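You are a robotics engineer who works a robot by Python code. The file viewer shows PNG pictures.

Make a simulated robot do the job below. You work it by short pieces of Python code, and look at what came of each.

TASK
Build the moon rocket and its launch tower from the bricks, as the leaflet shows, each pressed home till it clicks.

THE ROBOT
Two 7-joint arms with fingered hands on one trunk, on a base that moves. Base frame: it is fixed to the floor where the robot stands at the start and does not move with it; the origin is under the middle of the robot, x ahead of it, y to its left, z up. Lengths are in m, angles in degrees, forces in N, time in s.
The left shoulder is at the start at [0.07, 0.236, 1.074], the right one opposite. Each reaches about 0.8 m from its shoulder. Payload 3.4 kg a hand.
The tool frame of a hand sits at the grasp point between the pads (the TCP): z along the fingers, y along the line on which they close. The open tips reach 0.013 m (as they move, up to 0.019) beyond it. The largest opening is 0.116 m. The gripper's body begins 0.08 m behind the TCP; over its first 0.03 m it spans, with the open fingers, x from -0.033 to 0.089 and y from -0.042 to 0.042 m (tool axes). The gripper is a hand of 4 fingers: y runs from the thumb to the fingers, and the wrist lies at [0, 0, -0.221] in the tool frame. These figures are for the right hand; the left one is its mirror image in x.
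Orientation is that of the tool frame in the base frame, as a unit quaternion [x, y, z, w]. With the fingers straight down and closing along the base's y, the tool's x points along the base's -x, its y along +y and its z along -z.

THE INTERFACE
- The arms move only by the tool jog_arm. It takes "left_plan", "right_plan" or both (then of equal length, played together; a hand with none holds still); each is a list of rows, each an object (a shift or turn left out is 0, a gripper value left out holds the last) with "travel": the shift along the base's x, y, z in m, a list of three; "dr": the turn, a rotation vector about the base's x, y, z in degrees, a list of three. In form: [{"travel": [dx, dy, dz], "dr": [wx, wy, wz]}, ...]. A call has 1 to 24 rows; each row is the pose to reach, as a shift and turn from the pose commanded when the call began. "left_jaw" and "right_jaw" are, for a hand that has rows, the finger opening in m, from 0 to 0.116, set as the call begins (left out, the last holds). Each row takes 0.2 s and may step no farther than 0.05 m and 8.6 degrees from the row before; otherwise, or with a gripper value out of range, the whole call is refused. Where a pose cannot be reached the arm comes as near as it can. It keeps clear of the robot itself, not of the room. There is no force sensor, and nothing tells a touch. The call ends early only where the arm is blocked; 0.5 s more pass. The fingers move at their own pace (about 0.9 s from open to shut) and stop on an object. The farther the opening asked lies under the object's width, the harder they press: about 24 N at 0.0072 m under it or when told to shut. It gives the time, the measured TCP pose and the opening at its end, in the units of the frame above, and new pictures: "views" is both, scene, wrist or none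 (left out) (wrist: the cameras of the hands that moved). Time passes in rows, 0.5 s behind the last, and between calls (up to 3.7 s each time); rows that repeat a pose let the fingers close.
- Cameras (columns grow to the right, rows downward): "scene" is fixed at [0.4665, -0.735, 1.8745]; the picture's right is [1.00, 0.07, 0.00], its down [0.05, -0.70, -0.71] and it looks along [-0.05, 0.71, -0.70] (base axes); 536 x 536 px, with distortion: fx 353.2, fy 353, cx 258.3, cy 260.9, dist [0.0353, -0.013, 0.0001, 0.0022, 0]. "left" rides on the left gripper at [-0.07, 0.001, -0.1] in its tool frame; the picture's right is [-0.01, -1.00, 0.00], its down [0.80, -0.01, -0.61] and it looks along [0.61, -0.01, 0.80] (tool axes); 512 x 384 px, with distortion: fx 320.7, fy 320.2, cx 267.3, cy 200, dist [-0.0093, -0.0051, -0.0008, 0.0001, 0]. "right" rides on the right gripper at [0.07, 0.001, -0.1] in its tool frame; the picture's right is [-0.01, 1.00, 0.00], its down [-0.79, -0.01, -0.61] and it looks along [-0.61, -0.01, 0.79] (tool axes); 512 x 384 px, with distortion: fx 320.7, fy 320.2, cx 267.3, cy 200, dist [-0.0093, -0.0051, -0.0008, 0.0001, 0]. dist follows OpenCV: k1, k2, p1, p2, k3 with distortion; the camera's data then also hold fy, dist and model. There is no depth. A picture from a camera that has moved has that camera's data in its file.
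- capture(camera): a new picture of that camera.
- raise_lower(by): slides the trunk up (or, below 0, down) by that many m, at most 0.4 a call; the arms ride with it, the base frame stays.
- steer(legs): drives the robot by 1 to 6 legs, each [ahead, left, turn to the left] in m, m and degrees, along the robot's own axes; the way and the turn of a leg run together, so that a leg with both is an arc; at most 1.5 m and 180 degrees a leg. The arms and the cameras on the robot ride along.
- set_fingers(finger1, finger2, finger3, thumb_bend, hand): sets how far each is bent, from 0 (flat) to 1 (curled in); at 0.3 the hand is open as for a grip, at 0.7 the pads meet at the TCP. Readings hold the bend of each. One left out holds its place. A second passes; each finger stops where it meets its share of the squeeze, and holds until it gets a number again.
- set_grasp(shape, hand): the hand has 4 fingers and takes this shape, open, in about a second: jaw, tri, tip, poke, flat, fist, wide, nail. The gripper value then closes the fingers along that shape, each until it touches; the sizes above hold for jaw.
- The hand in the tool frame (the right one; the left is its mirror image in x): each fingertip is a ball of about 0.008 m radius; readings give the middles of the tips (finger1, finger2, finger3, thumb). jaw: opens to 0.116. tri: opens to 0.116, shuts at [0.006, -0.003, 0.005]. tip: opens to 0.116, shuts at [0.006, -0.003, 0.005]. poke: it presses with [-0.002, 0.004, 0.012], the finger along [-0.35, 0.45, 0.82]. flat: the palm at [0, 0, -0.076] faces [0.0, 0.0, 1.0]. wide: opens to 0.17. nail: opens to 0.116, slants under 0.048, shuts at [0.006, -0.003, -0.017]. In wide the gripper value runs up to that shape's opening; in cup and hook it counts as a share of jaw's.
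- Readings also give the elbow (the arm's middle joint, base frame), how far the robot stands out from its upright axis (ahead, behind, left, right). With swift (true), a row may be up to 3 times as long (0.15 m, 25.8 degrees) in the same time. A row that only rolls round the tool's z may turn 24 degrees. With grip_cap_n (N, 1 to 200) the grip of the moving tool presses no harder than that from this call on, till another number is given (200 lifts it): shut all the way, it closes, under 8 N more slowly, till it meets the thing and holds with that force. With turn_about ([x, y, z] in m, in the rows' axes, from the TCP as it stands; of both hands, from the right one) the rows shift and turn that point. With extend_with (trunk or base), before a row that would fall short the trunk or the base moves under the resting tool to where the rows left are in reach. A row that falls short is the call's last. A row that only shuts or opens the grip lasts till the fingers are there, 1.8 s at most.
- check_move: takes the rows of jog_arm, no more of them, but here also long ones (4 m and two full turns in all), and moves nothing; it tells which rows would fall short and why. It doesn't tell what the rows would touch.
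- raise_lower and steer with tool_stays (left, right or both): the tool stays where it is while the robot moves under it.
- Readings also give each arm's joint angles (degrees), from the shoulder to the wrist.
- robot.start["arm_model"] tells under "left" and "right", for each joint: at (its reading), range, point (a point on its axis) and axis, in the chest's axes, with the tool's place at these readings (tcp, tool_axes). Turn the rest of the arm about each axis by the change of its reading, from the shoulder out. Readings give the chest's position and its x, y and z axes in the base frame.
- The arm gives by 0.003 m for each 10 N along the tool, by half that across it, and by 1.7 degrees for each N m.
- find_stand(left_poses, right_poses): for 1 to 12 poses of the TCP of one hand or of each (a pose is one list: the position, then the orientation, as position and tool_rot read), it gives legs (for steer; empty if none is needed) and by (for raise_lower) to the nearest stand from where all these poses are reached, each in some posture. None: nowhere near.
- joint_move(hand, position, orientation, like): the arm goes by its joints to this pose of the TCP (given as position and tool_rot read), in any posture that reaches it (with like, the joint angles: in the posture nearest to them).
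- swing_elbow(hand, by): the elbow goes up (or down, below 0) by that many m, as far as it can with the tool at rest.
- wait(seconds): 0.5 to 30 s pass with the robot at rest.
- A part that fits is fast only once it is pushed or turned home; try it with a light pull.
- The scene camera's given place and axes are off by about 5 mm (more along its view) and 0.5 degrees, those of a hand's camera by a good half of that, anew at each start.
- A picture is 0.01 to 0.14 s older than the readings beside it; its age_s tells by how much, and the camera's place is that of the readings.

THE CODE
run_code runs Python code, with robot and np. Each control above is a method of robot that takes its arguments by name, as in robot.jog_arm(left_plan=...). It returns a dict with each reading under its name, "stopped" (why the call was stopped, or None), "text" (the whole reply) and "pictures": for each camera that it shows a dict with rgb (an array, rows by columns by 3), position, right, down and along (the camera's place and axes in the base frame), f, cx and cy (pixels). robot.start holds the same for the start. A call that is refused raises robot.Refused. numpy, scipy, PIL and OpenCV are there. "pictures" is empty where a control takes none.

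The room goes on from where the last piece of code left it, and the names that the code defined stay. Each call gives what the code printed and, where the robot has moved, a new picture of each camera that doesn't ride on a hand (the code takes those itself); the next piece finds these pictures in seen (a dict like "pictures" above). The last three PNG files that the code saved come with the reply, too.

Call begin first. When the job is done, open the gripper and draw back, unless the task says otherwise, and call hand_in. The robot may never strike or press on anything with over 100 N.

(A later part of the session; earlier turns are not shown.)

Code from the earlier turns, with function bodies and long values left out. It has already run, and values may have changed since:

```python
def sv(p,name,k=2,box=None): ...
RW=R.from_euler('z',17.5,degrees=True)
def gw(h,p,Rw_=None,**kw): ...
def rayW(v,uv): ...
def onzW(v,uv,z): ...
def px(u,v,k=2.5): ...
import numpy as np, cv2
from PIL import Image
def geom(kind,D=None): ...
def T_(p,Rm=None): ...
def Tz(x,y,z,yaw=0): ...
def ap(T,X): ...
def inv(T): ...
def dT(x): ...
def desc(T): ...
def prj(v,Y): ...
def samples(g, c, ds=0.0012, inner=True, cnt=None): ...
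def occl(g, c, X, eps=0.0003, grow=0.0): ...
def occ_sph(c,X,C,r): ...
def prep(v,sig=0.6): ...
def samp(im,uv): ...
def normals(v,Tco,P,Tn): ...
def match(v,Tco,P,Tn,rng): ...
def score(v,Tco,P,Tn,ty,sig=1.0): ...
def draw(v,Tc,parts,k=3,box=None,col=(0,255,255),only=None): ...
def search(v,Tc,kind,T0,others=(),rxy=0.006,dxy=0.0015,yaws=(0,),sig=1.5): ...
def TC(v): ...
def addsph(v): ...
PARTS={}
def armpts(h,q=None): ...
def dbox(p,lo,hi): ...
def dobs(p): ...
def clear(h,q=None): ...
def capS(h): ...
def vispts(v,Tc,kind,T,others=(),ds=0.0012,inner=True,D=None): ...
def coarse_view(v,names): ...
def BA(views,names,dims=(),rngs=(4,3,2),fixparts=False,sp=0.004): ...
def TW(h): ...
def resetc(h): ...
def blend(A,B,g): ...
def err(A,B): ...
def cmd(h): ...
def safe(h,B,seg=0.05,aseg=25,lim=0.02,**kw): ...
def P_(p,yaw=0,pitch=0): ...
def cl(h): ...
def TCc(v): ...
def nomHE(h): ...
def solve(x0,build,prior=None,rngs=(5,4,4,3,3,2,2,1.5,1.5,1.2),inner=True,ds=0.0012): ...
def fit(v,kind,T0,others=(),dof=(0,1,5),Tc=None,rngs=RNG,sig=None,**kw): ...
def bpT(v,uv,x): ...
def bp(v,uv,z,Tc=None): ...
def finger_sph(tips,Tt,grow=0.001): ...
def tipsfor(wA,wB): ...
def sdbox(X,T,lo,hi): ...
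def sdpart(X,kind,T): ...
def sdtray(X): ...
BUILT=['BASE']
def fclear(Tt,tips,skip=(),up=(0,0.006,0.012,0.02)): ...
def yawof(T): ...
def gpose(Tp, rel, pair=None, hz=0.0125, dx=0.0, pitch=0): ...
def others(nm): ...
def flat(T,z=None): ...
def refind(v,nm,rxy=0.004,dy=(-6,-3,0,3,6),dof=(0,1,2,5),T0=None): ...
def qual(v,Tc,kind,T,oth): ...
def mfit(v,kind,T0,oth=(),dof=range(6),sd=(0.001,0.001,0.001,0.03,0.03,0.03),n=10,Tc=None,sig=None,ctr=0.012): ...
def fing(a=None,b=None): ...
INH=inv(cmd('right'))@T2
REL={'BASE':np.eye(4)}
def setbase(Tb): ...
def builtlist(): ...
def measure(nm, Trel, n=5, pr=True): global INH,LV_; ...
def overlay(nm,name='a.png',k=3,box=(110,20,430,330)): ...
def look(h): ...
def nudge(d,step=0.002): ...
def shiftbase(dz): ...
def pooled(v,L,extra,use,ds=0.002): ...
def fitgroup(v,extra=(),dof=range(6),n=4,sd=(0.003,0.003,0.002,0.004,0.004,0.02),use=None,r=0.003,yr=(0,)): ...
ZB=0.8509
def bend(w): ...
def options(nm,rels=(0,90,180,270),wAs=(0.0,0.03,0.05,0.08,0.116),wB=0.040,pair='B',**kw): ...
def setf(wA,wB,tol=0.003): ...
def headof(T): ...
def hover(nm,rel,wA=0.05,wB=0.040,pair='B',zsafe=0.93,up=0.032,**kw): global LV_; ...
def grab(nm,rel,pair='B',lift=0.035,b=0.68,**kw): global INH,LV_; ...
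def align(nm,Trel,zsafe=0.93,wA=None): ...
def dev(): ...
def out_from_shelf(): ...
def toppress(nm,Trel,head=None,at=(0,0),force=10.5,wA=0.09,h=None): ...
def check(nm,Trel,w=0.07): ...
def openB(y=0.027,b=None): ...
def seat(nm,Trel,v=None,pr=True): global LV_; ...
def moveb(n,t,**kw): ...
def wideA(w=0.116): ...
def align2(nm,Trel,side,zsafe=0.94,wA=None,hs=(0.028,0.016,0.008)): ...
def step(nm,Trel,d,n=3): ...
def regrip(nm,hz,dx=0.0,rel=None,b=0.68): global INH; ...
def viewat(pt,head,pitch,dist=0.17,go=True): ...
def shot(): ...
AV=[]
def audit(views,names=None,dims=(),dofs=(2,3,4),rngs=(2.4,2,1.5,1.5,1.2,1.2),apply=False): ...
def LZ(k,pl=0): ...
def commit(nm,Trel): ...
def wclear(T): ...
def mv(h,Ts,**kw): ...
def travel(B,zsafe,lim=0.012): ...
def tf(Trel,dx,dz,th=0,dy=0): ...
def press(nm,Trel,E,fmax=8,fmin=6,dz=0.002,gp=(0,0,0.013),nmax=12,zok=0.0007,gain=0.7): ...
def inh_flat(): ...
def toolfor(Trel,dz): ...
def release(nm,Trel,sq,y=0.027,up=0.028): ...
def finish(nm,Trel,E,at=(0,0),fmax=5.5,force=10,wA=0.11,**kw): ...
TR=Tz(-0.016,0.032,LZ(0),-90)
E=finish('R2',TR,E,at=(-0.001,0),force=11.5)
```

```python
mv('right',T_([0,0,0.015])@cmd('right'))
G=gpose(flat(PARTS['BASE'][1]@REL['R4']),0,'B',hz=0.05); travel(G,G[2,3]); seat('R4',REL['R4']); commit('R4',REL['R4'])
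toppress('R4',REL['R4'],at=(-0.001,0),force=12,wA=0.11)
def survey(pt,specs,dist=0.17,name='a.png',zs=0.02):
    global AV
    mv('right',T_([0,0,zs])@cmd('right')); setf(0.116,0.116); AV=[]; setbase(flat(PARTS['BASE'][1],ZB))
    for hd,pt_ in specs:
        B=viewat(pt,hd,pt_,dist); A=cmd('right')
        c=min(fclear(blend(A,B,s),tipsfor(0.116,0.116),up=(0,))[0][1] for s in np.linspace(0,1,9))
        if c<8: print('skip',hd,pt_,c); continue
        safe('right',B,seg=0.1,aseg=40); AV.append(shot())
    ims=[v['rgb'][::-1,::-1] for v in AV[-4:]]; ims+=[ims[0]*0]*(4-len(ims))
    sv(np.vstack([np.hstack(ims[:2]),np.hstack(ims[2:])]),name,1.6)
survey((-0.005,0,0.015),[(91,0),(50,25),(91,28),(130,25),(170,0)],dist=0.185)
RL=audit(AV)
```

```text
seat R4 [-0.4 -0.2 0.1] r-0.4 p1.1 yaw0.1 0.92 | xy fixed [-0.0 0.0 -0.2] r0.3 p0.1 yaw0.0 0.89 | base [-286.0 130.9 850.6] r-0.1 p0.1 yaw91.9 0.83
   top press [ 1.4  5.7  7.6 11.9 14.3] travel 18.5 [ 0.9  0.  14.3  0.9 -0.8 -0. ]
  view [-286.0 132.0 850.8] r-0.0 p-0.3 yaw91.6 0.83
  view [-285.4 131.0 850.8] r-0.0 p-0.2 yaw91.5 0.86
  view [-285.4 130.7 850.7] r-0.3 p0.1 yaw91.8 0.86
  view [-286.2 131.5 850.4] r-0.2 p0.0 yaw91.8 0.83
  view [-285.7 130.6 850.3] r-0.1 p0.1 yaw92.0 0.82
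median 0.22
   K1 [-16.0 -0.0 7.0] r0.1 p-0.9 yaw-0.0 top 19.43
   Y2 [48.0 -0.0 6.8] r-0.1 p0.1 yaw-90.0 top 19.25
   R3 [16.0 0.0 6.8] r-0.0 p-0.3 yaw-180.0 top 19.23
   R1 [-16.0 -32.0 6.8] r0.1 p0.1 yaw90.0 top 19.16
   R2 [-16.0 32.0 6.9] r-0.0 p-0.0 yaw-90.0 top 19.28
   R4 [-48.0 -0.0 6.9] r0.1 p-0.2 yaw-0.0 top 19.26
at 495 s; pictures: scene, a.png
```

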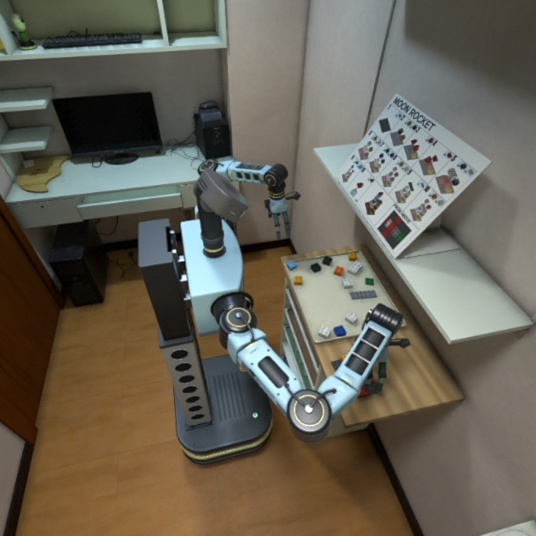

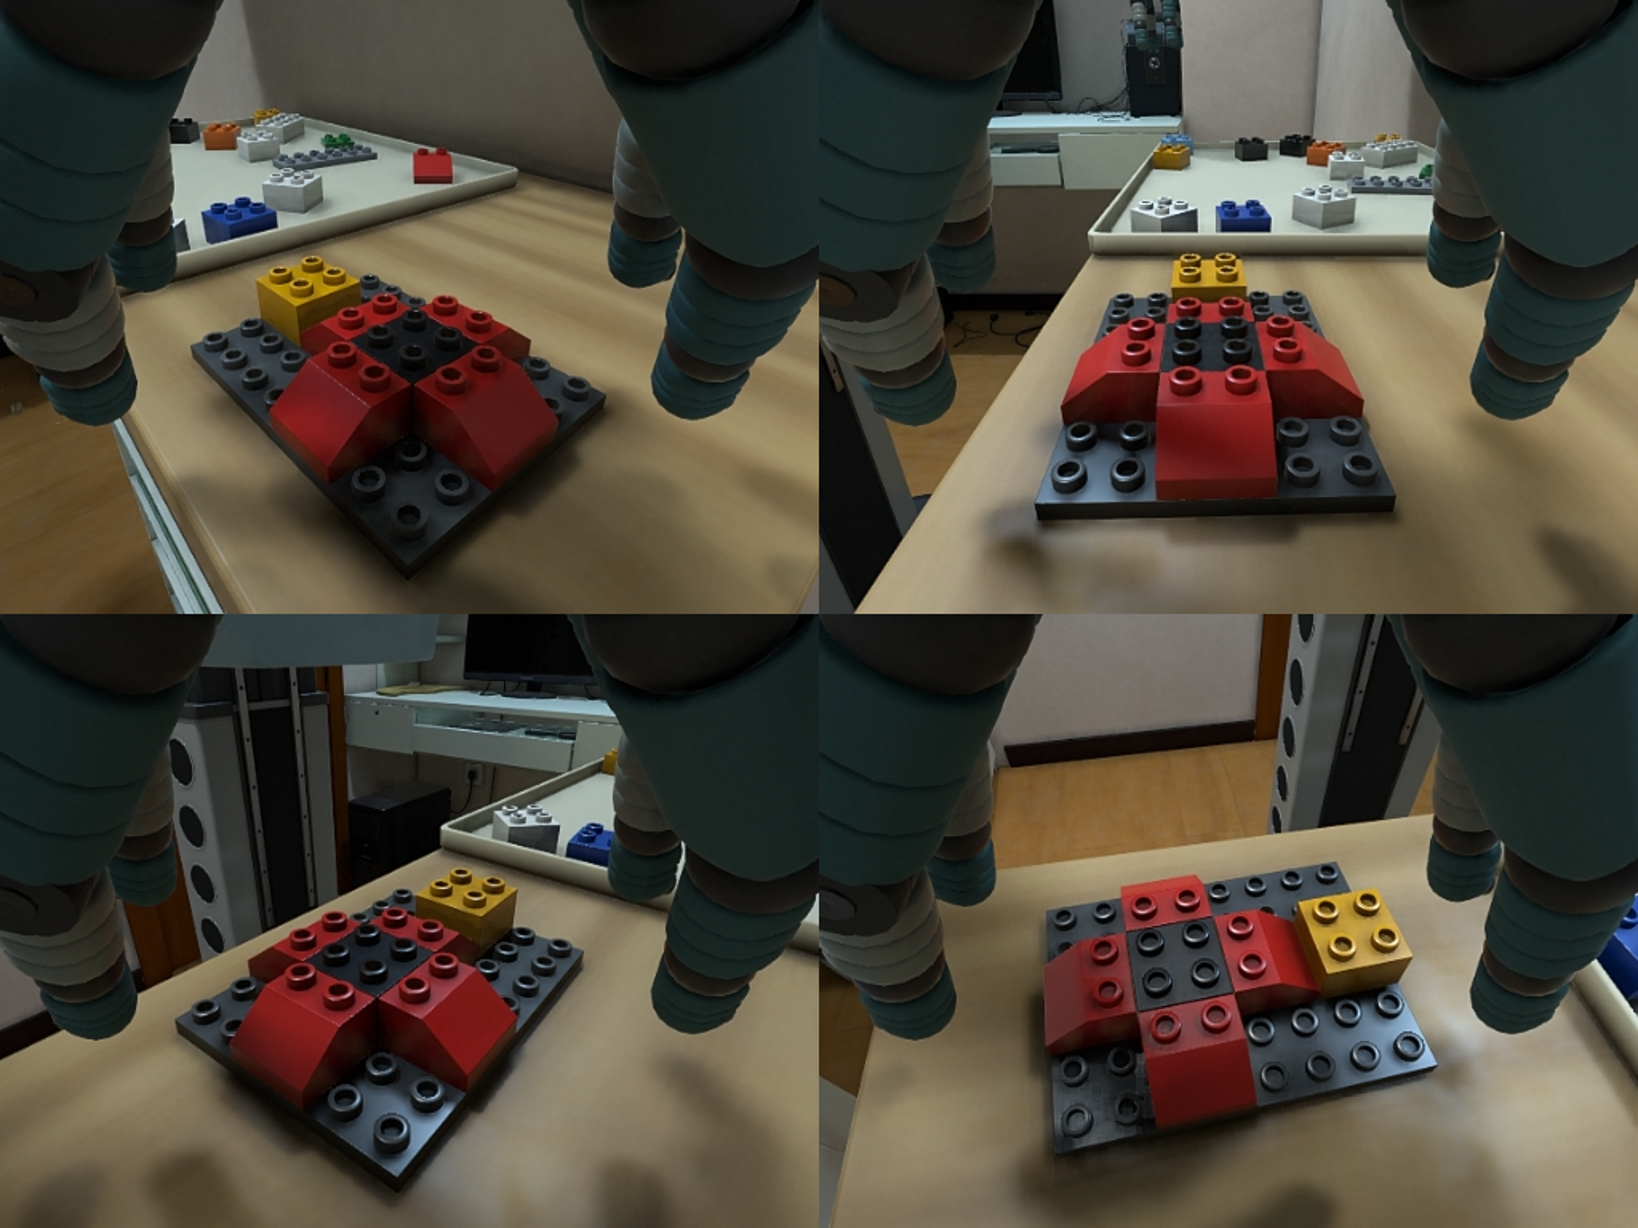

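```python
mv('right',P_((-0.31,0.17,0.94),150,0))
moveb(-0.665,0.58); cl('right'); cl('left')
options('K2',hz=0.0125)
for T_t in [toolfor(Tz(0.048,0,LZ(1),0),0.01),toolfor(Tz(-0.016,0,LZ(2),0),0.01)]:
    e=err(cmd('right'),T_t); print(robot.check_move(right_plan=[dict(travel=RW.apply(e[:3]/1000).tolist(),dr=RW.apply(e[3:]).tolist())])['text'].split('\n')[0])
```

```text
base [-0.6667  0.5872  0.    ] 17.4 None
right W [-0.2808  0.3031  0.9418] z [ 0.002  0.005 -1.   ] x [ 0.865 -0.502 -0.001] w 0.1169 q [85.2, 74.4, -73.8, 124.5, -84.4, 100.0, -9.5] el [-0.5   0.09  1.11] stop None
   clear {'up': 0.25, 'fore': 0.041, 'hand': 0.041, 'cam': 0.125}
left W [-0.3262  0.8821  0.989 ] z [ 0.084 -0.003 -0.996] x [-0.996  0.002 -0.084] w 0.1155 q [129.8, 86.3, -107.6, 134.7, -76.2, 100.5, -40.6] el [-0.56  1.09  1.13] stop None
   clear {'up': 0.325, 'fore': 0.097, 'hand': 0.095, 'cam': 0.086}
K2 rel 0 head 14 [(0.0, ('LB', 23.6)), (0.03, ('LB', 18.5)), (0.05, ('LB', 15.6)), (0.08, ('LB', 15.2)), (0.116, ('tray', -6.1))]
K2 rel 90 head 104 [(0.0, ('K3', 7.3)), (0.03, ('K3', 7.3)), (0.05, ('K3', 7.3)), (0.08, ('O', 3.6)), (0.116, ('O', -5.9))]
K2 rel 180 head 194 [(0.0, ('K3', -4.2)), (0.03, ('K3', 0.5)), (0.05, ('K3', 8.9)), (0.08, ('tray', -8.4)), (0.116, ('O', 5.2))]
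K2 rel 270 head 284 [(0.0, ('K3', 7.3)), (0.03, ('K3', 7.3)), (0.05, ('tray', 2.2)), (0.08, ('tray', -1.6)), (0.116, ('tray', -6.3))]
every row is in reach
every row is in reach
at 499 s; pictures: scene
```

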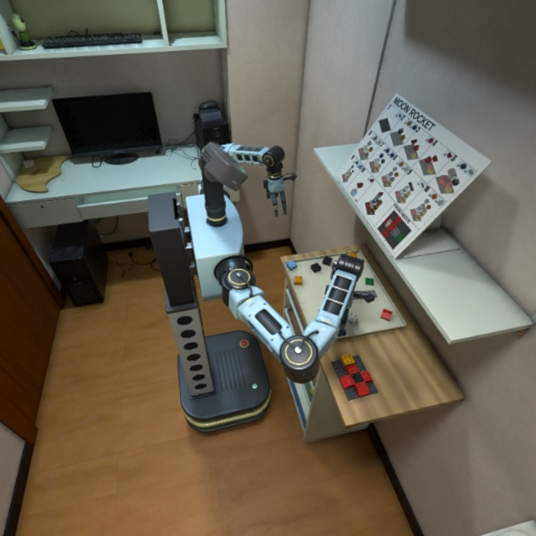

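```python
hover('K2',90,wA=0.05,hz=0.0125,zsafe=0.93)
grab('K2',90,hz=0.0125,lift=0.034)
TR=Tz(0.048,0,LZ(1),-90)
E=align('K2',TR,zsafe=0.94,wA=0.1); cl('right')
```

```text
K2 [-238.8 593.5 854.4] r0.0 p0.0 yaw14.5 {'n': 256, 'inl': 0.84, 'med': 0.26} moved [ 0.8 -0.1 -0.6  0.   0.   0.1]
right W [-0.2346  0.5751  0.9036] z [-0.001  0.001 -1.   ] x [ 0.249 -0.968 -0.002] w 0.0535 q [86.1, 19.2, -82.7, 97.6, -92.8, 96.2, 63.5] el [-0.33  0.28  1.1 ] stop None
   clear {'up': 0.106, 'fore': 0.033, 'hand': 0.033, 'cam': 0.163}
  at grasp [ 2.2 -0.9  0.5  0.1  0.1  0.1] [-0.4 -0.3 -1.4  0.   0.   0. ] 0.88
  tips [[35.4, 4.2], [22.1, 4.6], [-21.4, 5.1], [-34.0, 4.7]] [0.52, 0.6, 0.61, 0.52]
  tips [[35.4, 4.2], [21.6, 8.3], [-20.7, 7.5], [-34.0, 4.7]] [0.52, 0.59, 0.6, 0.52]
  held [-19.5 0.7 19.3] r179.5 p0.3 yaw-90.4 {'n': 242, 'inl': 0.89, 'med': 0.16, 'sd': [0.1, 0.2, 0.3, 5.8, 8.9, 5.9], 'q': 4.39}
  tips [[55.4, 5.6], [22.1, 10.9], [-21.1, 8.8], [-59.2, 5.4]] [0.38, 0.58, 0.6, 0.34]
  off [-1.2 -0.8 15.3] r0.0 p-0.2 yaw0.1 | inhand [-19.6 0.7 21.4] r179.8 p0.2 yaw-90.2 0.9 | base [-285.0 131.7 849.7] r0.0 p0.1 yaw91.6 0.74
  off [0.0 -0.3 8.4] r-0.0 p-0.2 yaw0.1 | inhand [-19.6 0.7 21.3] r179.8 p0.3 yaw-90.2 0.87 | base [-285.0 131.8 849.4] r-0.0 p0.2 yaw91.5 0.78
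  off [0.0 -0.4 5.3] r-0.4 p-0.4 yaw0.0 | inhand [-19.6 0.6 21.3] r179.8 p0.6 yaw-90.1 0.87 | base [-285.0 132.3 849.7] r-0.2 p-0.0 yaw91.4 0.76
right W [-0.2839  0.1589  0.9036] z [-0.005 -0.004 -1.   ] x [ 0.026 -1.     0.003] w 0.0999 q [74.9, 92.3, -72.4, 114.4, -88.5, 92.3, 20.8] el [-0.58  0.07  1.11] stop None
   clear {'up': 0.327, 'fore': 0.066, 'hand': 0.066, 'cam': 0.183}
at 526 s; pictures: scene, h.png, g.png, p.png
```

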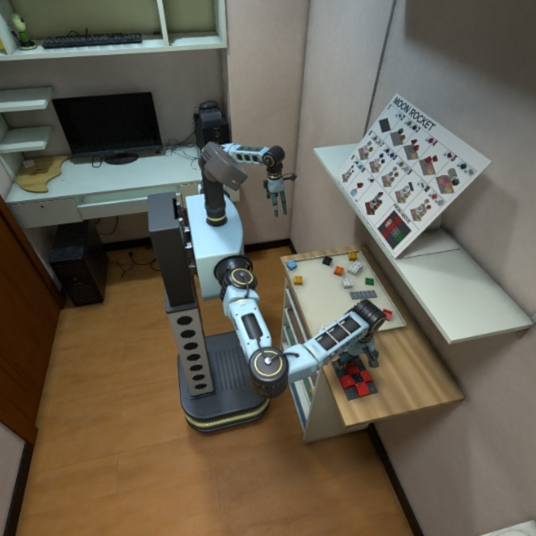

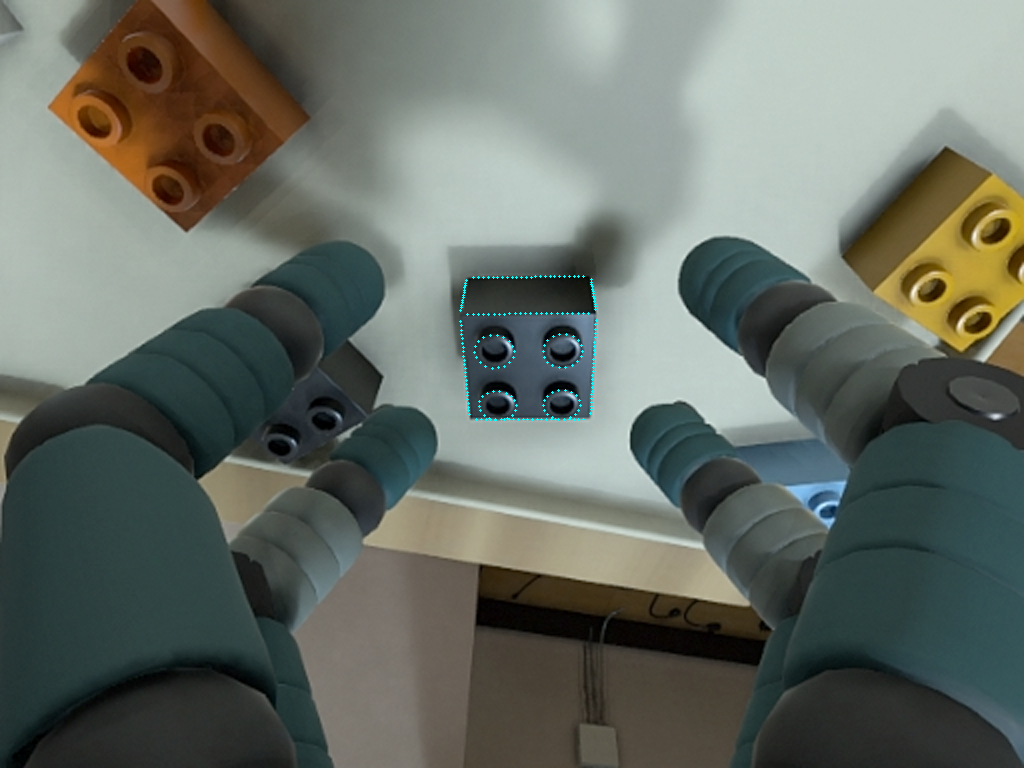

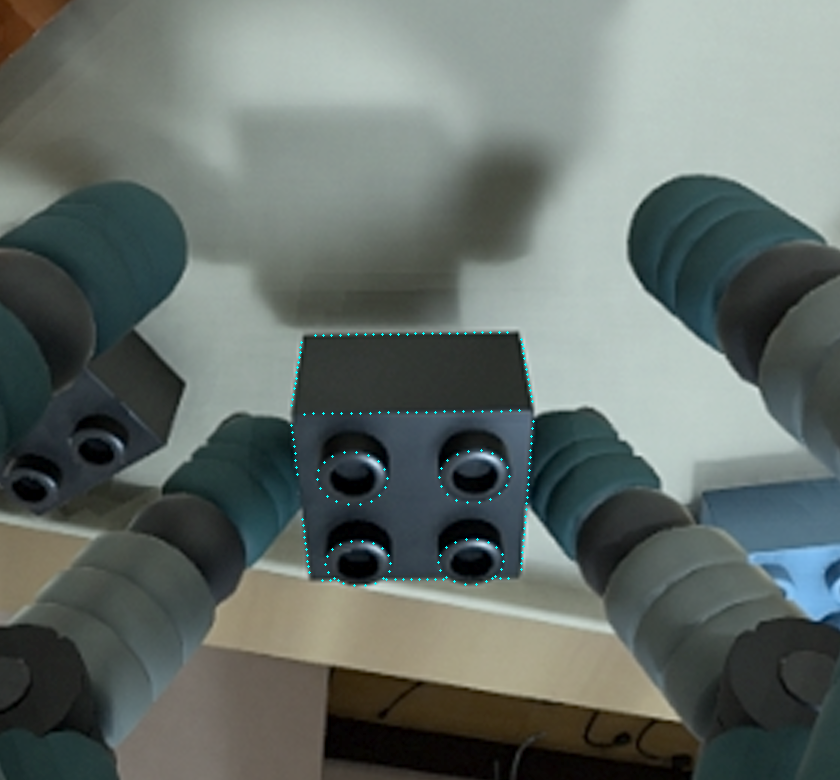

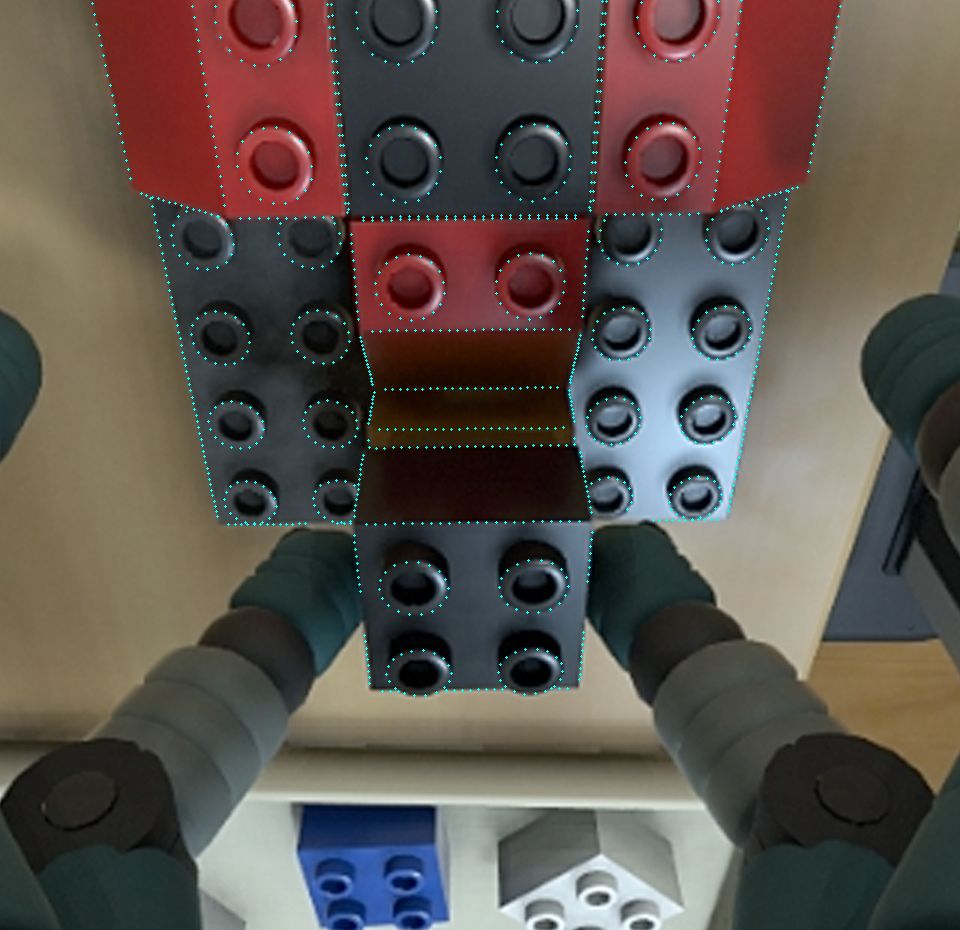

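```python
E=finish('K2',TR,E,force=10)
options('W42',rels=(0,180),wAs=(0.04,),pair=None,hz=0.0125)
```

```text
press [0.0 -0.3 4.1] r-0.5 p-0.4 yaw-0.0 give 0.9 / 1.5 slip 0.0
   press [-0.0 0.1 3.5] r-0.4 p-0.2 yaw0.2 give 1.6 / 2.1 slip 0.6
   press [-0.1 0.2 3.1] r-0.9 p0.0 yaw0.2 give 2.8 / 4.2 slip 1.0
   press [-0.1 0.5 3.0] r1.9 p0.3 yaw0.5 give 2.6 / 2.5 slip 3.0
   press [-0.1 1.0 2.7] r3.7 p0.1 yaw0.5 give 2.3 / 2.4 slip 5.0
   opened 1 [ 32.  -31.9]
  seat K2 [-0.1 1.0 2.9] r6.1 p0.3 yaw0.7 0.64 | xy fixed [0.0 0.0 3.8] r4.7 p-0.2 yaw-0.0 0.51 | base [-284.4 132.3 850.3] r-0.2 p-0.1 yaw91.4 0.74
Traceback (most recent call last):
  File "code69", line 2, in <module>
    E=finish('K2',TR,E,force=10)
  File "code63", line 8, in finish
    if E[2,3]>0.0038: raise RuntimeError('not engaged')
                      ^^^^^^^^^^^^^^^^^^^^^^^^^^^^^^^^^
RuntimeError: not engaged
at 533 s; pictures: scene, p.png, r.png
```

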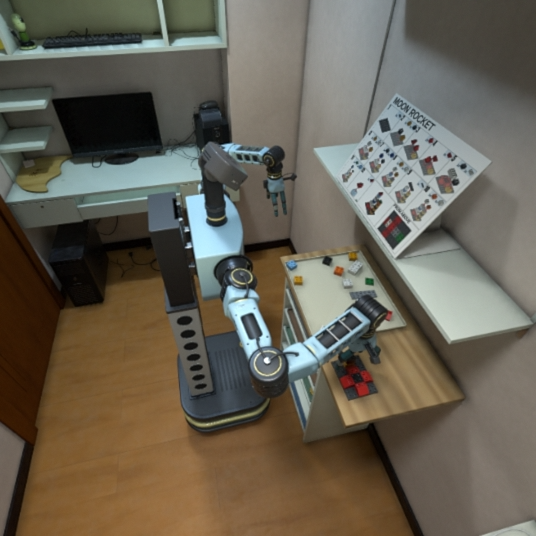

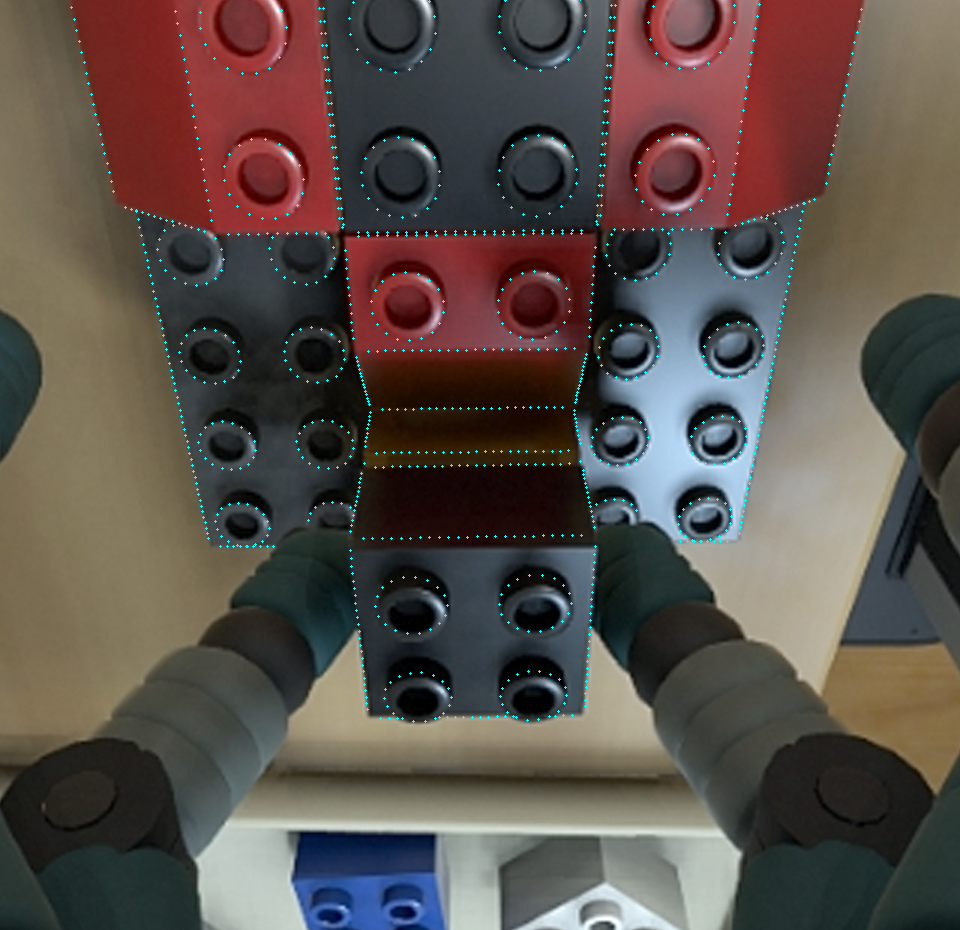

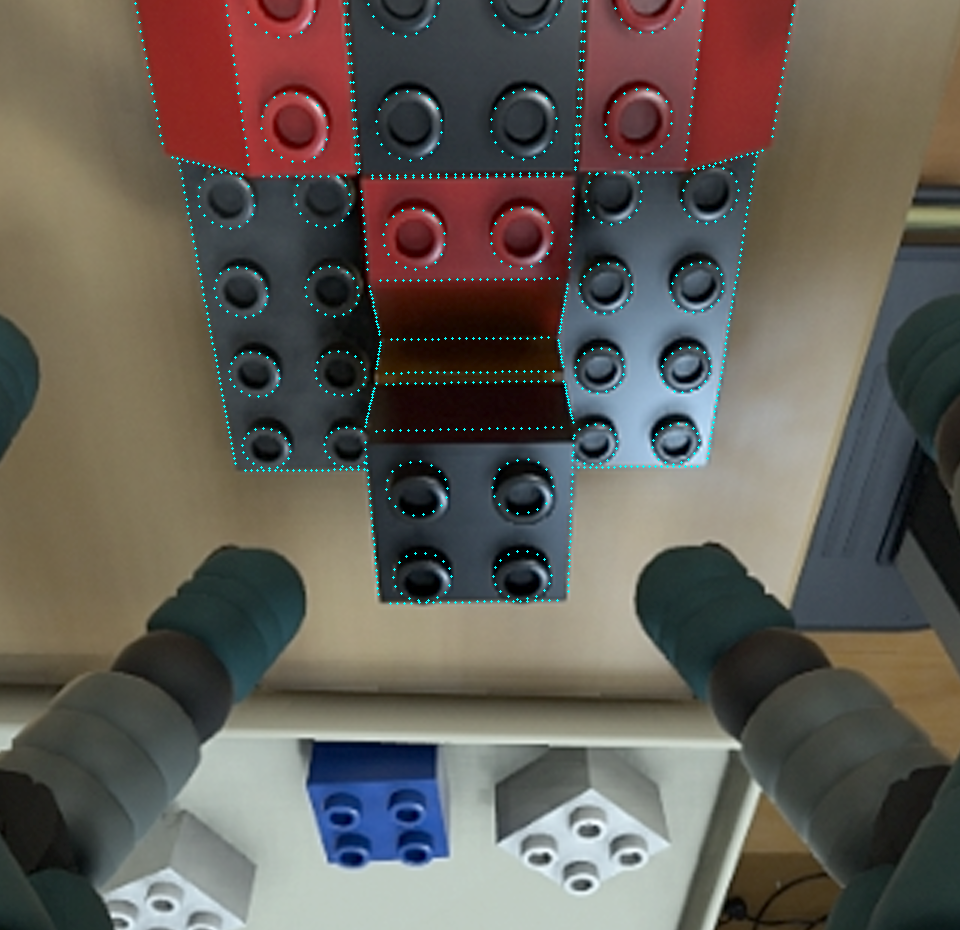

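```python
def seat(nm,Trel,v=None,pr=True):
    global LV_
    v=v or look('right'); k=PARTS[nm][0]; keep=nm in BUILT
    if keep: BUILT.remove(nm)
    try:
        Tb,i2=fitgroup(v,[(k,PARTS['BASE'][1]@Trel)],yr=(-1.5,0,1.5)); setbase(Tb)
        c=[mfit(v,k,Tb@T_([0,0,z])@Trel,builtlist(),dof=(2,3,4),n=3,sd=(0,0,0.0007,0.025,0.025,0),sig=(0.004,0.05,0.05),ctr=0.0) for z in (0,0.0017,0.0034)]
        T2,i3=max(c,key=lambda o:o[1]['q'])
        Th,i1=mfit(v,k,T2,builtlist(),n=6,sd=(0.0007,0.0007,0.0007,0.015,0.015,0.01),sig=(0.001,0.001,0.004,0.05,0.05,0.02))
    finally:
        if keep: BUILT.append(nm)
    PARTS[nm][1]=Th; E=inv(Tb@Trel)@Th; E2=inv(Tb@Trel)@T2; LV_=v
    if pr: print('  seat',nm,desc(E),i1['inl'],'| xy fixed',desc(E2),i3['inl'],'| base',desc(Tb),i2['inl'])
    return E2
E=seat('K2',TR,v=LV_); overlay('K2','p.png')
if E[2,3]<0.0038:
    toppress('K2',TR,force=10,wA=0.11); E=check('K2',TR)
    if E[2,3]<0.0006: commit('K2',TR); print('committed')
options('W42',rels=(0,180),wAs=(0.04,),pair=None,hz=0.0125)
```

```text
seat K2 [-0.0 -0.0 3.2] r-0.8 p-0.1 yaw0.3 0.83 | xy fixed [-0.0 -0.0 3.1] r-0.7 p-0.2 yaw0.0 0.85 | base [-284.4 132.3 850.3] r-0.2 p-0.1 yaw91.4 0.74
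   top press [ 7.1 10.2] travel 8.4 [-0.4 -1.1 10.2  0.4 -0.3  0.2]
  tips [[59.1, 5.4], [42.6, 5.0], [-43.2, 5.3], [-58.8, 4.9]] [0.35, 0.46, 0.46, 0.35]
  seat K2 [-0.1 0.0 0.3] r-0.1 p0.4 yaw0.6 0.87 | xy fixed [0.0 0.0 0.3] r-0.1 p-0.1 yaw0.0 0.85 | base [-285.0 131.9 850.1] r0.1 p0.0 yaw91.5 0.76
committed
W42 rel 0 head 38 [(0.04, ('Y3', 5.6))]
W42 rel 180 head 218 [(0.04, ('Y3', 5.6))]
at 539 s; pictures: scene, p.png, r.png
```

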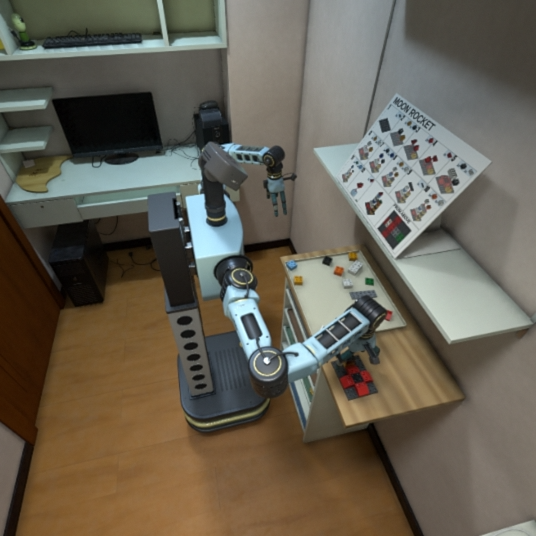

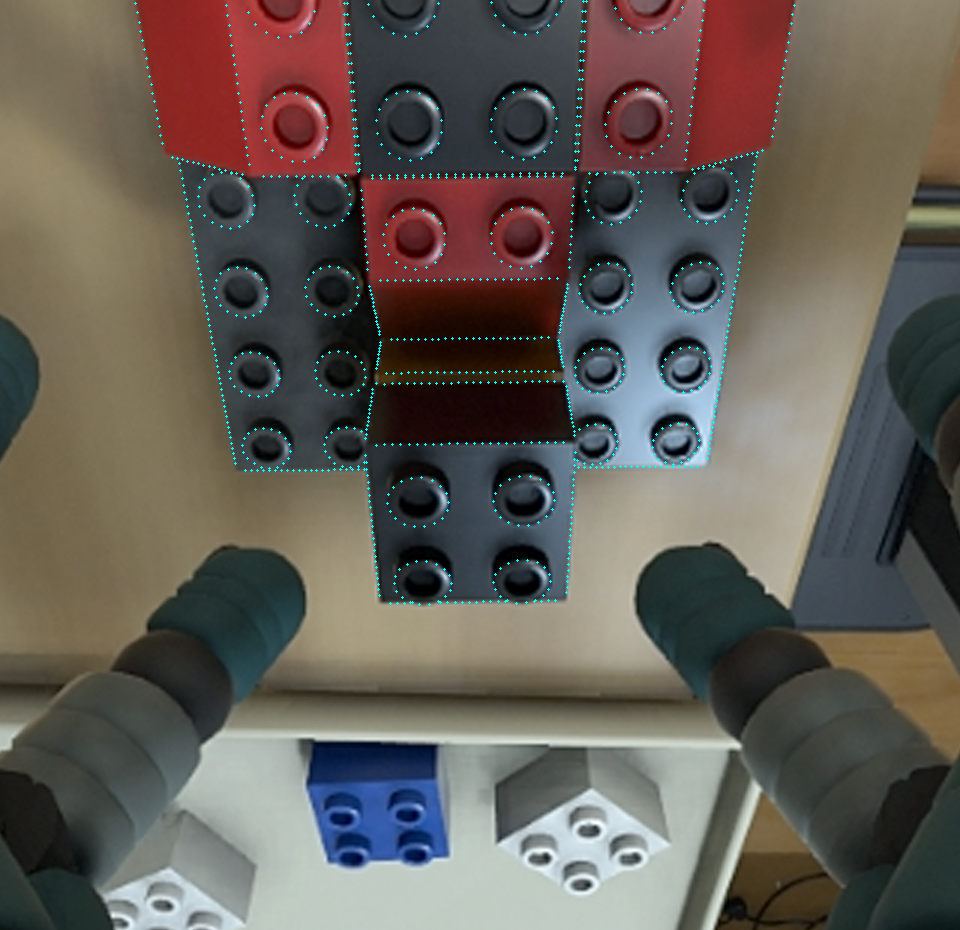

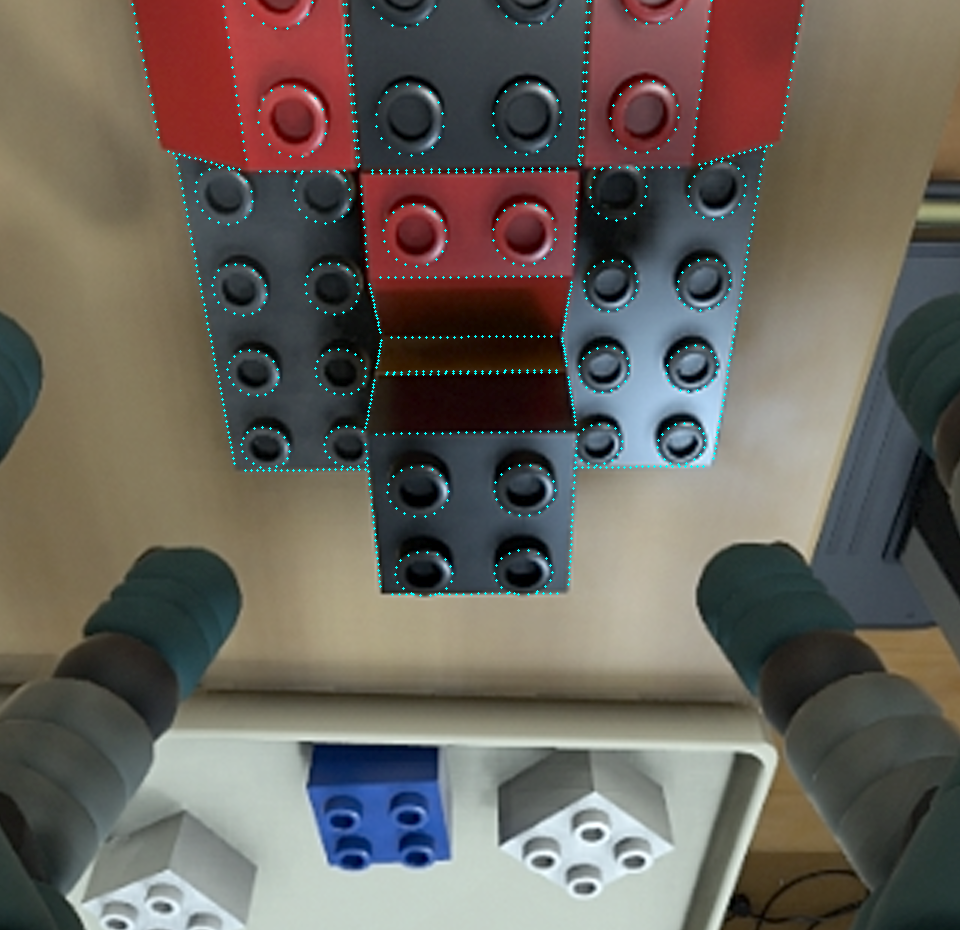

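```python
mv('right',T_([0,0,0.04])@cmd('right'))
safe('right',P_((-0.29,0.36,0.98),80,15),seg=0.1)
safe('right',P_((-0.27,0.42,0.98),55,52),seg=0.1); cl('right')
vs=look('right'); im=vs['rgb'].copy()
im=cv2.resize(im,None,fx=2.5,fy=2.5,interpolation=cv2.INTER_CUBIC)
for n_,z_,c in [(-0.2,1.205,(0,255,255)),(0,1.205,(255,0,255)),(0,1.165,(255,255,0)),(0,0.851,(0,255,0))]:
    X=np.array([[n_,t_,z_] for t_ in np.arange(0.3,0.92,0.02)]); Y=ap(inv(vs['Tc']),X); Y=Y[Y[:,2]>0.05]
    for u in prj(vs,Y): cv2.circle(im,(int(u[0]*2.5),int(u[1]*2.5)),2,c,-1)
Image.fromarray(im[::-1,::-1]).save('a.png')
```

```text
right W [-0.2712  0.4204  0.9824] z [ 0.448  0.649 -0.615] x [-0.351 -0.505 -0.789] w 0.1026 q [67.4, 96.8, -65.8, 143.8, -77.0, 37.6, 77.3] el [-0.6   0.07  1.12] stop None
   clear {'up': 0.344, 'fore': 0.14, 'hand': 0.137, 'cam': 0.238}
at 545 s; pictures: scene, a.png
```

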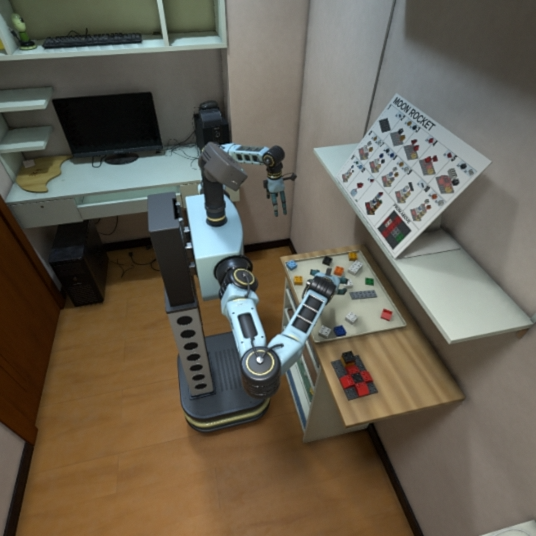

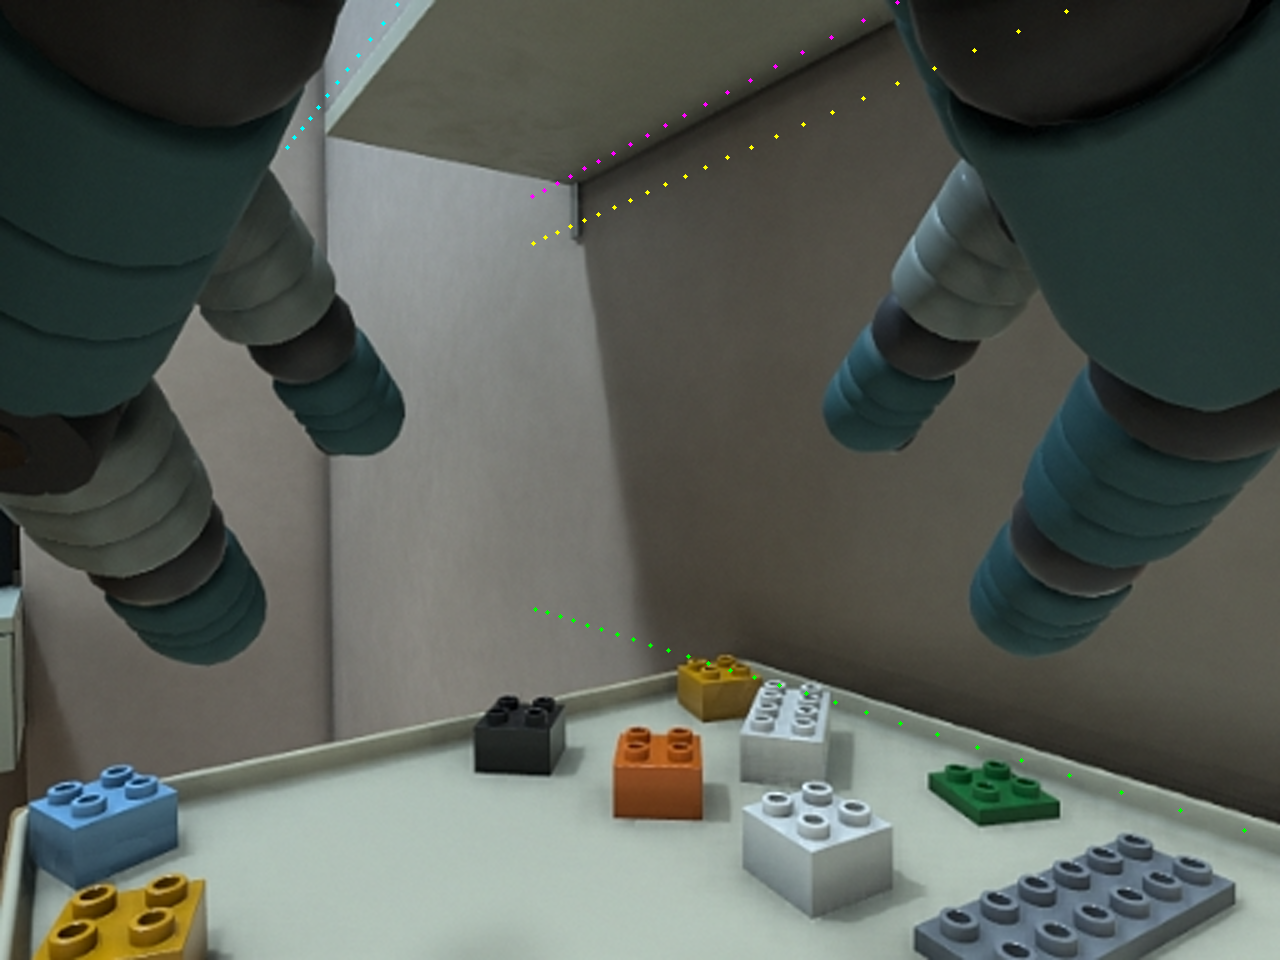

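```python
fl=lambda u,v_: px(1279-u,959-v_)
for z in (1.19,1.20,1.21):
    print(z,[bp(vs,fl(*uv),z)[:2].round(3).tolist() for uv in [(330,132),(433,2),(585,180),(893,23)]])
safe('right',P_((-0.29,0.42,0.95),45,0),seg=0.1)
def hover(nm,rel,wA=0.05,wB=0.040,pair='B',zsafe=0.93,up=0.032,**kw):
    G=gpose(PARTS[nm][1],rel,pair,**kw); setf(*((wA,wB) if pair!='A' else (wB,wA))); travel(T_([0,0,up])@G,zsafe)
    global LV_
    v=look('right'); LV_=v; Tk,inf=refind(v,nm,rxy=0.006,dy=(-4,0,4)); print(nm,desc(Tk),inf,'moved',err(PARTS[nm][1],Tk).round(1))
    Image.fromarray(draw(v,v['Tc'],[(PARTS[nm][0],Tk)],2)).save('h.png')
    if inf['inl']<0.55: raise RuntimeError('part not found')
    PARTS[nm][1]=Tk; cl('right')
B=T_([0,0,0.026])@gpose(PARTS['W42'][1],0,None,hz=0.0125); print(wclear(B))
e=err(cmd('right'),B); print(robot.check_move(right_plan=[dict(travel=RW.apply(e[:3]/1000).tolist(),dr=RW.apply(e[3:]).tolist())])['text'].split('\n')[0])
```

```text
1.19 [[-0.192, 0.84], [-0.196, 0.664], [-0.007, 0.826], [-0.008, 0.556]]
1.2 [[-0.185, 0.866], [-0.189, 0.681], [0.01, 0.851], [0.009, 0.567]]
1.21 [[-0.177, 0.891], [-0.182, 0.697], [0.026, 0.876], [0.025, 0.579]]
0.03400000000000007
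every row is in reach
at 549 s; pictures: scene
```

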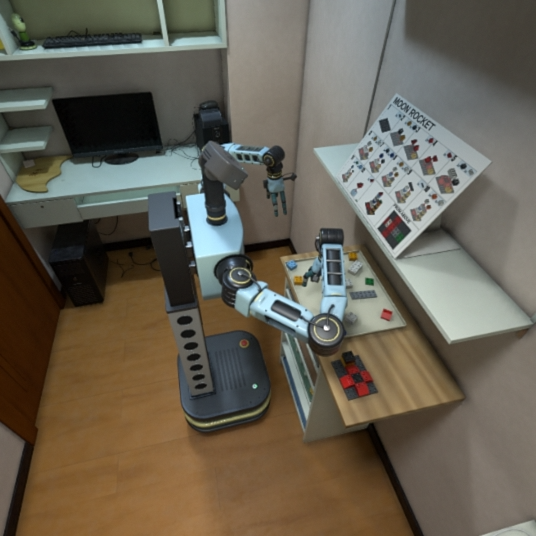

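```python
def dobs(p): return min(dbox(p,[-0.198,0,1.196],[0.1,0.92,1.226]),dbox(p,[-0.198,0.24,1.22],[0.1,0.69,1.5]),-p[0]+0.002)
def grab(nm,rel,pair='B',lift=0.035,b=0.655,**kw):
    global INH,LV_
    k=PARTS[nm][0]; G=gpose(PARTS[nm][1],rel,pair,**kw)
    mv('right',T_([0,0,0.018])@G,step=0.01,contact=True); e=mv('right',G,step=0.006,contact=True)
    v=look('right'); Tk,inf=mfit(v,k,PARTS[nm][1],others(nm),dof=(0,1,2,5),n=6); G=gpose(Tk,rel,pair,**kw); d=err(cmd('right'),G); print('  at grasp',e.round(1),d.round(1),inf['inl'])
    if inf['inl']<0.5 or np.abs(d[:3]).max()>4: LV_=v; sv(v,'a.png'); raise RuntimeError('check')
    if np.abs(d[:3]).max()>0.7 or abs(d[5])>1: mv('right',G,contact=True)
    f={'B':lambda x:fing(None,x),'A':lambda x:fing(x,None),None:lambda x:fing(x,x)}[pair]
    f(0.615); f(b)
    INH=inv(cmd('right'))@Tk
    mv('right',T_([0,0,lift])@cmd('right'),step=0.008,contact=True)
    v=look('right'); c=[mfit(v,k,cmd('right')@T_([0,0,z])@INH,n=5) for z in (0,0.0015,0.003)]; Th,inf=max(c,key=lambda o:o[1]['q']); INH=inv(cmd('right'))@Th; PARTS[nm][1]=Th; LV_=v
    print('  held',desc(INH),inf); Image.fromarray(draw(v,v['Tc'],[(k,Th)],3,(130,60,410,320))).save('g.png')
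    if inf['inl']<0.55: raise RuntimeError('grasp check')
hover('W42',0,wA=0.04,wB=0.04,pair=None,hz=0.0125,up=0.029)
```

```text
W42 [-87.0 555.1 854.6] r0.0 p0.0 yaw37.2 {'n': 424, 'inl': 0.93, 'med': 0.14} moved [-2.7 -1.6 -0.4  0.   0.  -0.3]
right W [-0.0835  0.557   0.901 ] z [ 0.  0. -1.] x [-0.792 -0.611  0.   ] w 0.0411 q [87.5, 2.9, -82.4, 48.2, -96.9, 93.8, 97.4] el [-0.32  0.36  1.1 ] stop None
   clear {'up': 0.091, 'fore': 0.021, 'hand': 0.021, 'cam': 0.128}
at 558 s; pictures: scene, h.png
```

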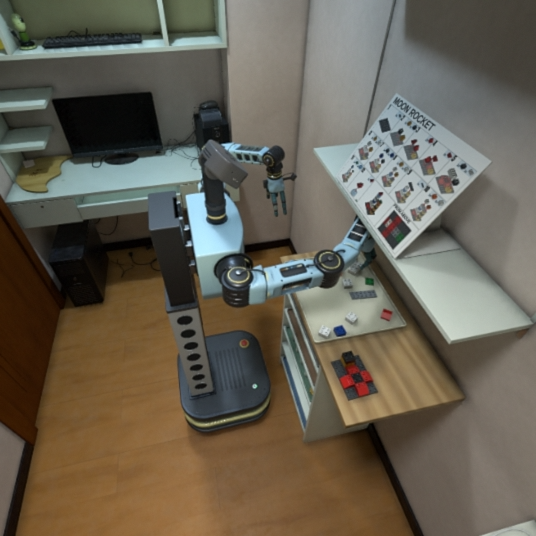

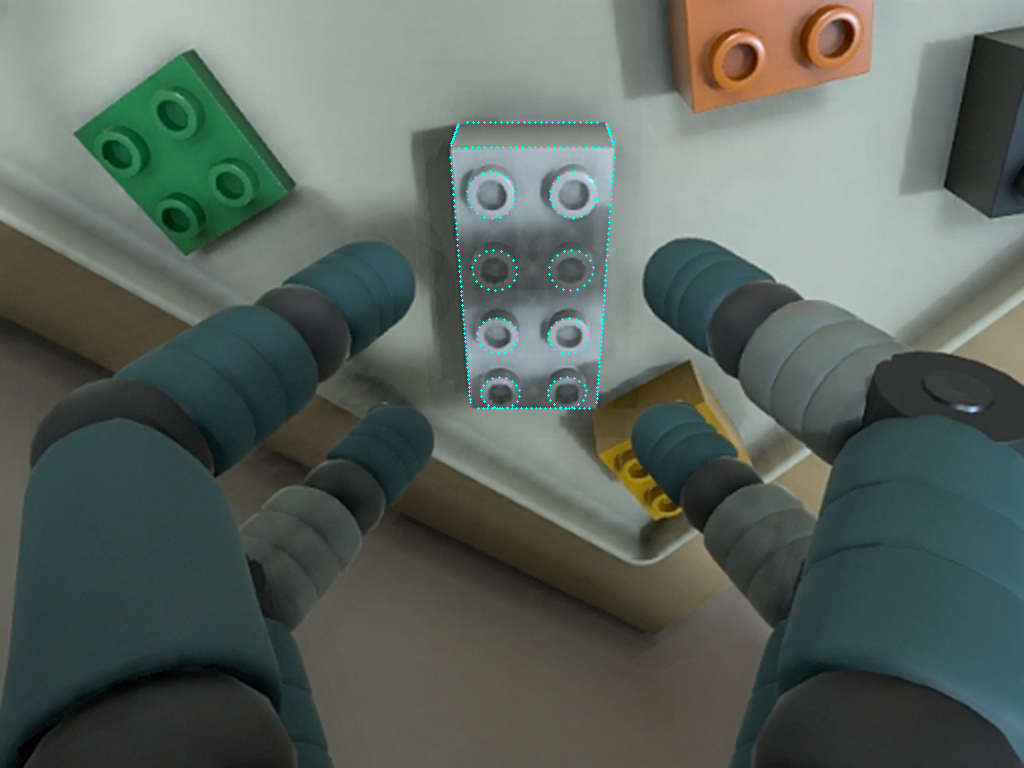

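```python
def update(v,names,rxy=0.006):
    for nm in names:
        Tk,inf=refind(v,nm,rxy=rxy,dy=(-4,0,4),dof=(0,1,5)); print(' ',nm,desc(Tk),inf,err(PARTS[nm][1],Tk).round(1))
        if inf['inl']>0.7 and inf['n']>50: PARTS[nm][1]=Tk
update(LV_,['Y3','G','O'])
print(fclear(gpose(PARTS['W42'][1],0,None,hz=0.0125),tipsfor(0.041,0.041),skip=['W42']))
grab('W42',0,pair=None,hz=0.0125,lift=0.031)
TR=Tz(-0.016,0,LZ(1),0)
E=align('W42',TR,zsafe=0.96); cl('right')
```

```text
Y3 [-69.9 616.9 855.0] r0.0 p0.0 yaw73.0 {'n': 152, 'inl': 0.92, 'med': 0.12} [-3.6 -1.7  0.   0.   0.  -2. ]
  G [-61.8 480.2 855.0] r0.0 p0.0 yaw65.2 {'n': 238, 'inl': 0.93, 'med': 0.26} [ 0.2 -0.3  0.   0.   0.   0. ]
  O [-156.1 552.6 855.0] r0.0 p0.0 yaw50.2 {'n': 127, 'inl': 0.49, 'med': 0.52} [ 2.  -1.8  0.   0.   0.  -0.1]
[('tray', 4.1), ('Y3', 5.3), ('O', 10.7)]
  at grasp [ 0.8 -0.  -0.9 -0.2  0.1 -0.1] [-0.5 -0.6  0.2  0.   0.   0.2] 0.87
  tips [[22.2, 5.5], [21.7, 5.2], [-21.4, 5.0], [-21.2, 4.7]] [0.6, 0.6, 0.61, 0.62]
  tips [[23.6, 7.5], [21.7, 6.2], [-21.3, 7.1], [-20.2, 6.7]] [0.59, 0.6, 0.6, 0.64]
  held [0.3 1.3 18.5] r-179.6 p0.2 yaw-179.2 {'n': 406, 'inl': 0.91, 'med': 0.17, 'sd': [0.1, 0.1, 0.2, 6.2, 3.3, 2.0], 'q': 3.25}
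  off [-0.6 -0.1 17.2] r0.1 p0.0 yaw-0.4 | inhand [0.2 1.1 18.4] r-179.7 p0.1 yaw-178.7 0.91 | base [-285.3 132.5 849.8] r0.1 p-0.1 yaw91.4 0.83
  off [0.3 0.2 8.1] r0.2 p-0.0 yaw-0.4 | inhand [0.2 1.2 18.4] r-179.6 p0.1 yaw-178.7 0.91 | base [-285.4 132.3 849.8] r0.3 p-0.2 yaw91.8 0.83
  off [0.4 0.5 4.7] r0.6 p-0.2 yaw0.1 | inhand [0.2 1.2 18.4] r-179.6 p0.1 yaw-178.7 0.91 | base [-284.6 131.9 850.9] r-0.0 p-0.1 yaw91.7 0.83
  off [0.4 -0.6 5.9] r0.4 p-0.1 yaw0.1 | inhand [0.2 1.2 18.4] r-179.6 p0.1 yaw-178.7 0.91 | base [-285.2 131.5 850.8] r-0.1 p-0.1 yaw91.6 0.83
  off [-0.2 -0.0 5.9] r0.2 p-0.0 yaw0.1 | inhand [0.2 1.2 18.3] r-179.6 p0.1 yaw-178.7 0.91 | base [-285.4 131.7 850.7] r-0.0 p-0.2 yaw91.5 0.82
right W [-0.2829  0.1147  0.9008] z [ 0.002  0.001 -1.   ] x [ 0.053 -0.999 -0.001] w 0.0277 q [74.5, 94.5, -73.7, 108.0, -88.6, 90.3, 10.6] el [-0.59  0.07  1.12] stop None
   clear {'up': 0.339, 'fore': 0.066, 'hand': 0.066, 'cam': 0.179}
at 579 s; pictures: scene, g.png, p.png
```

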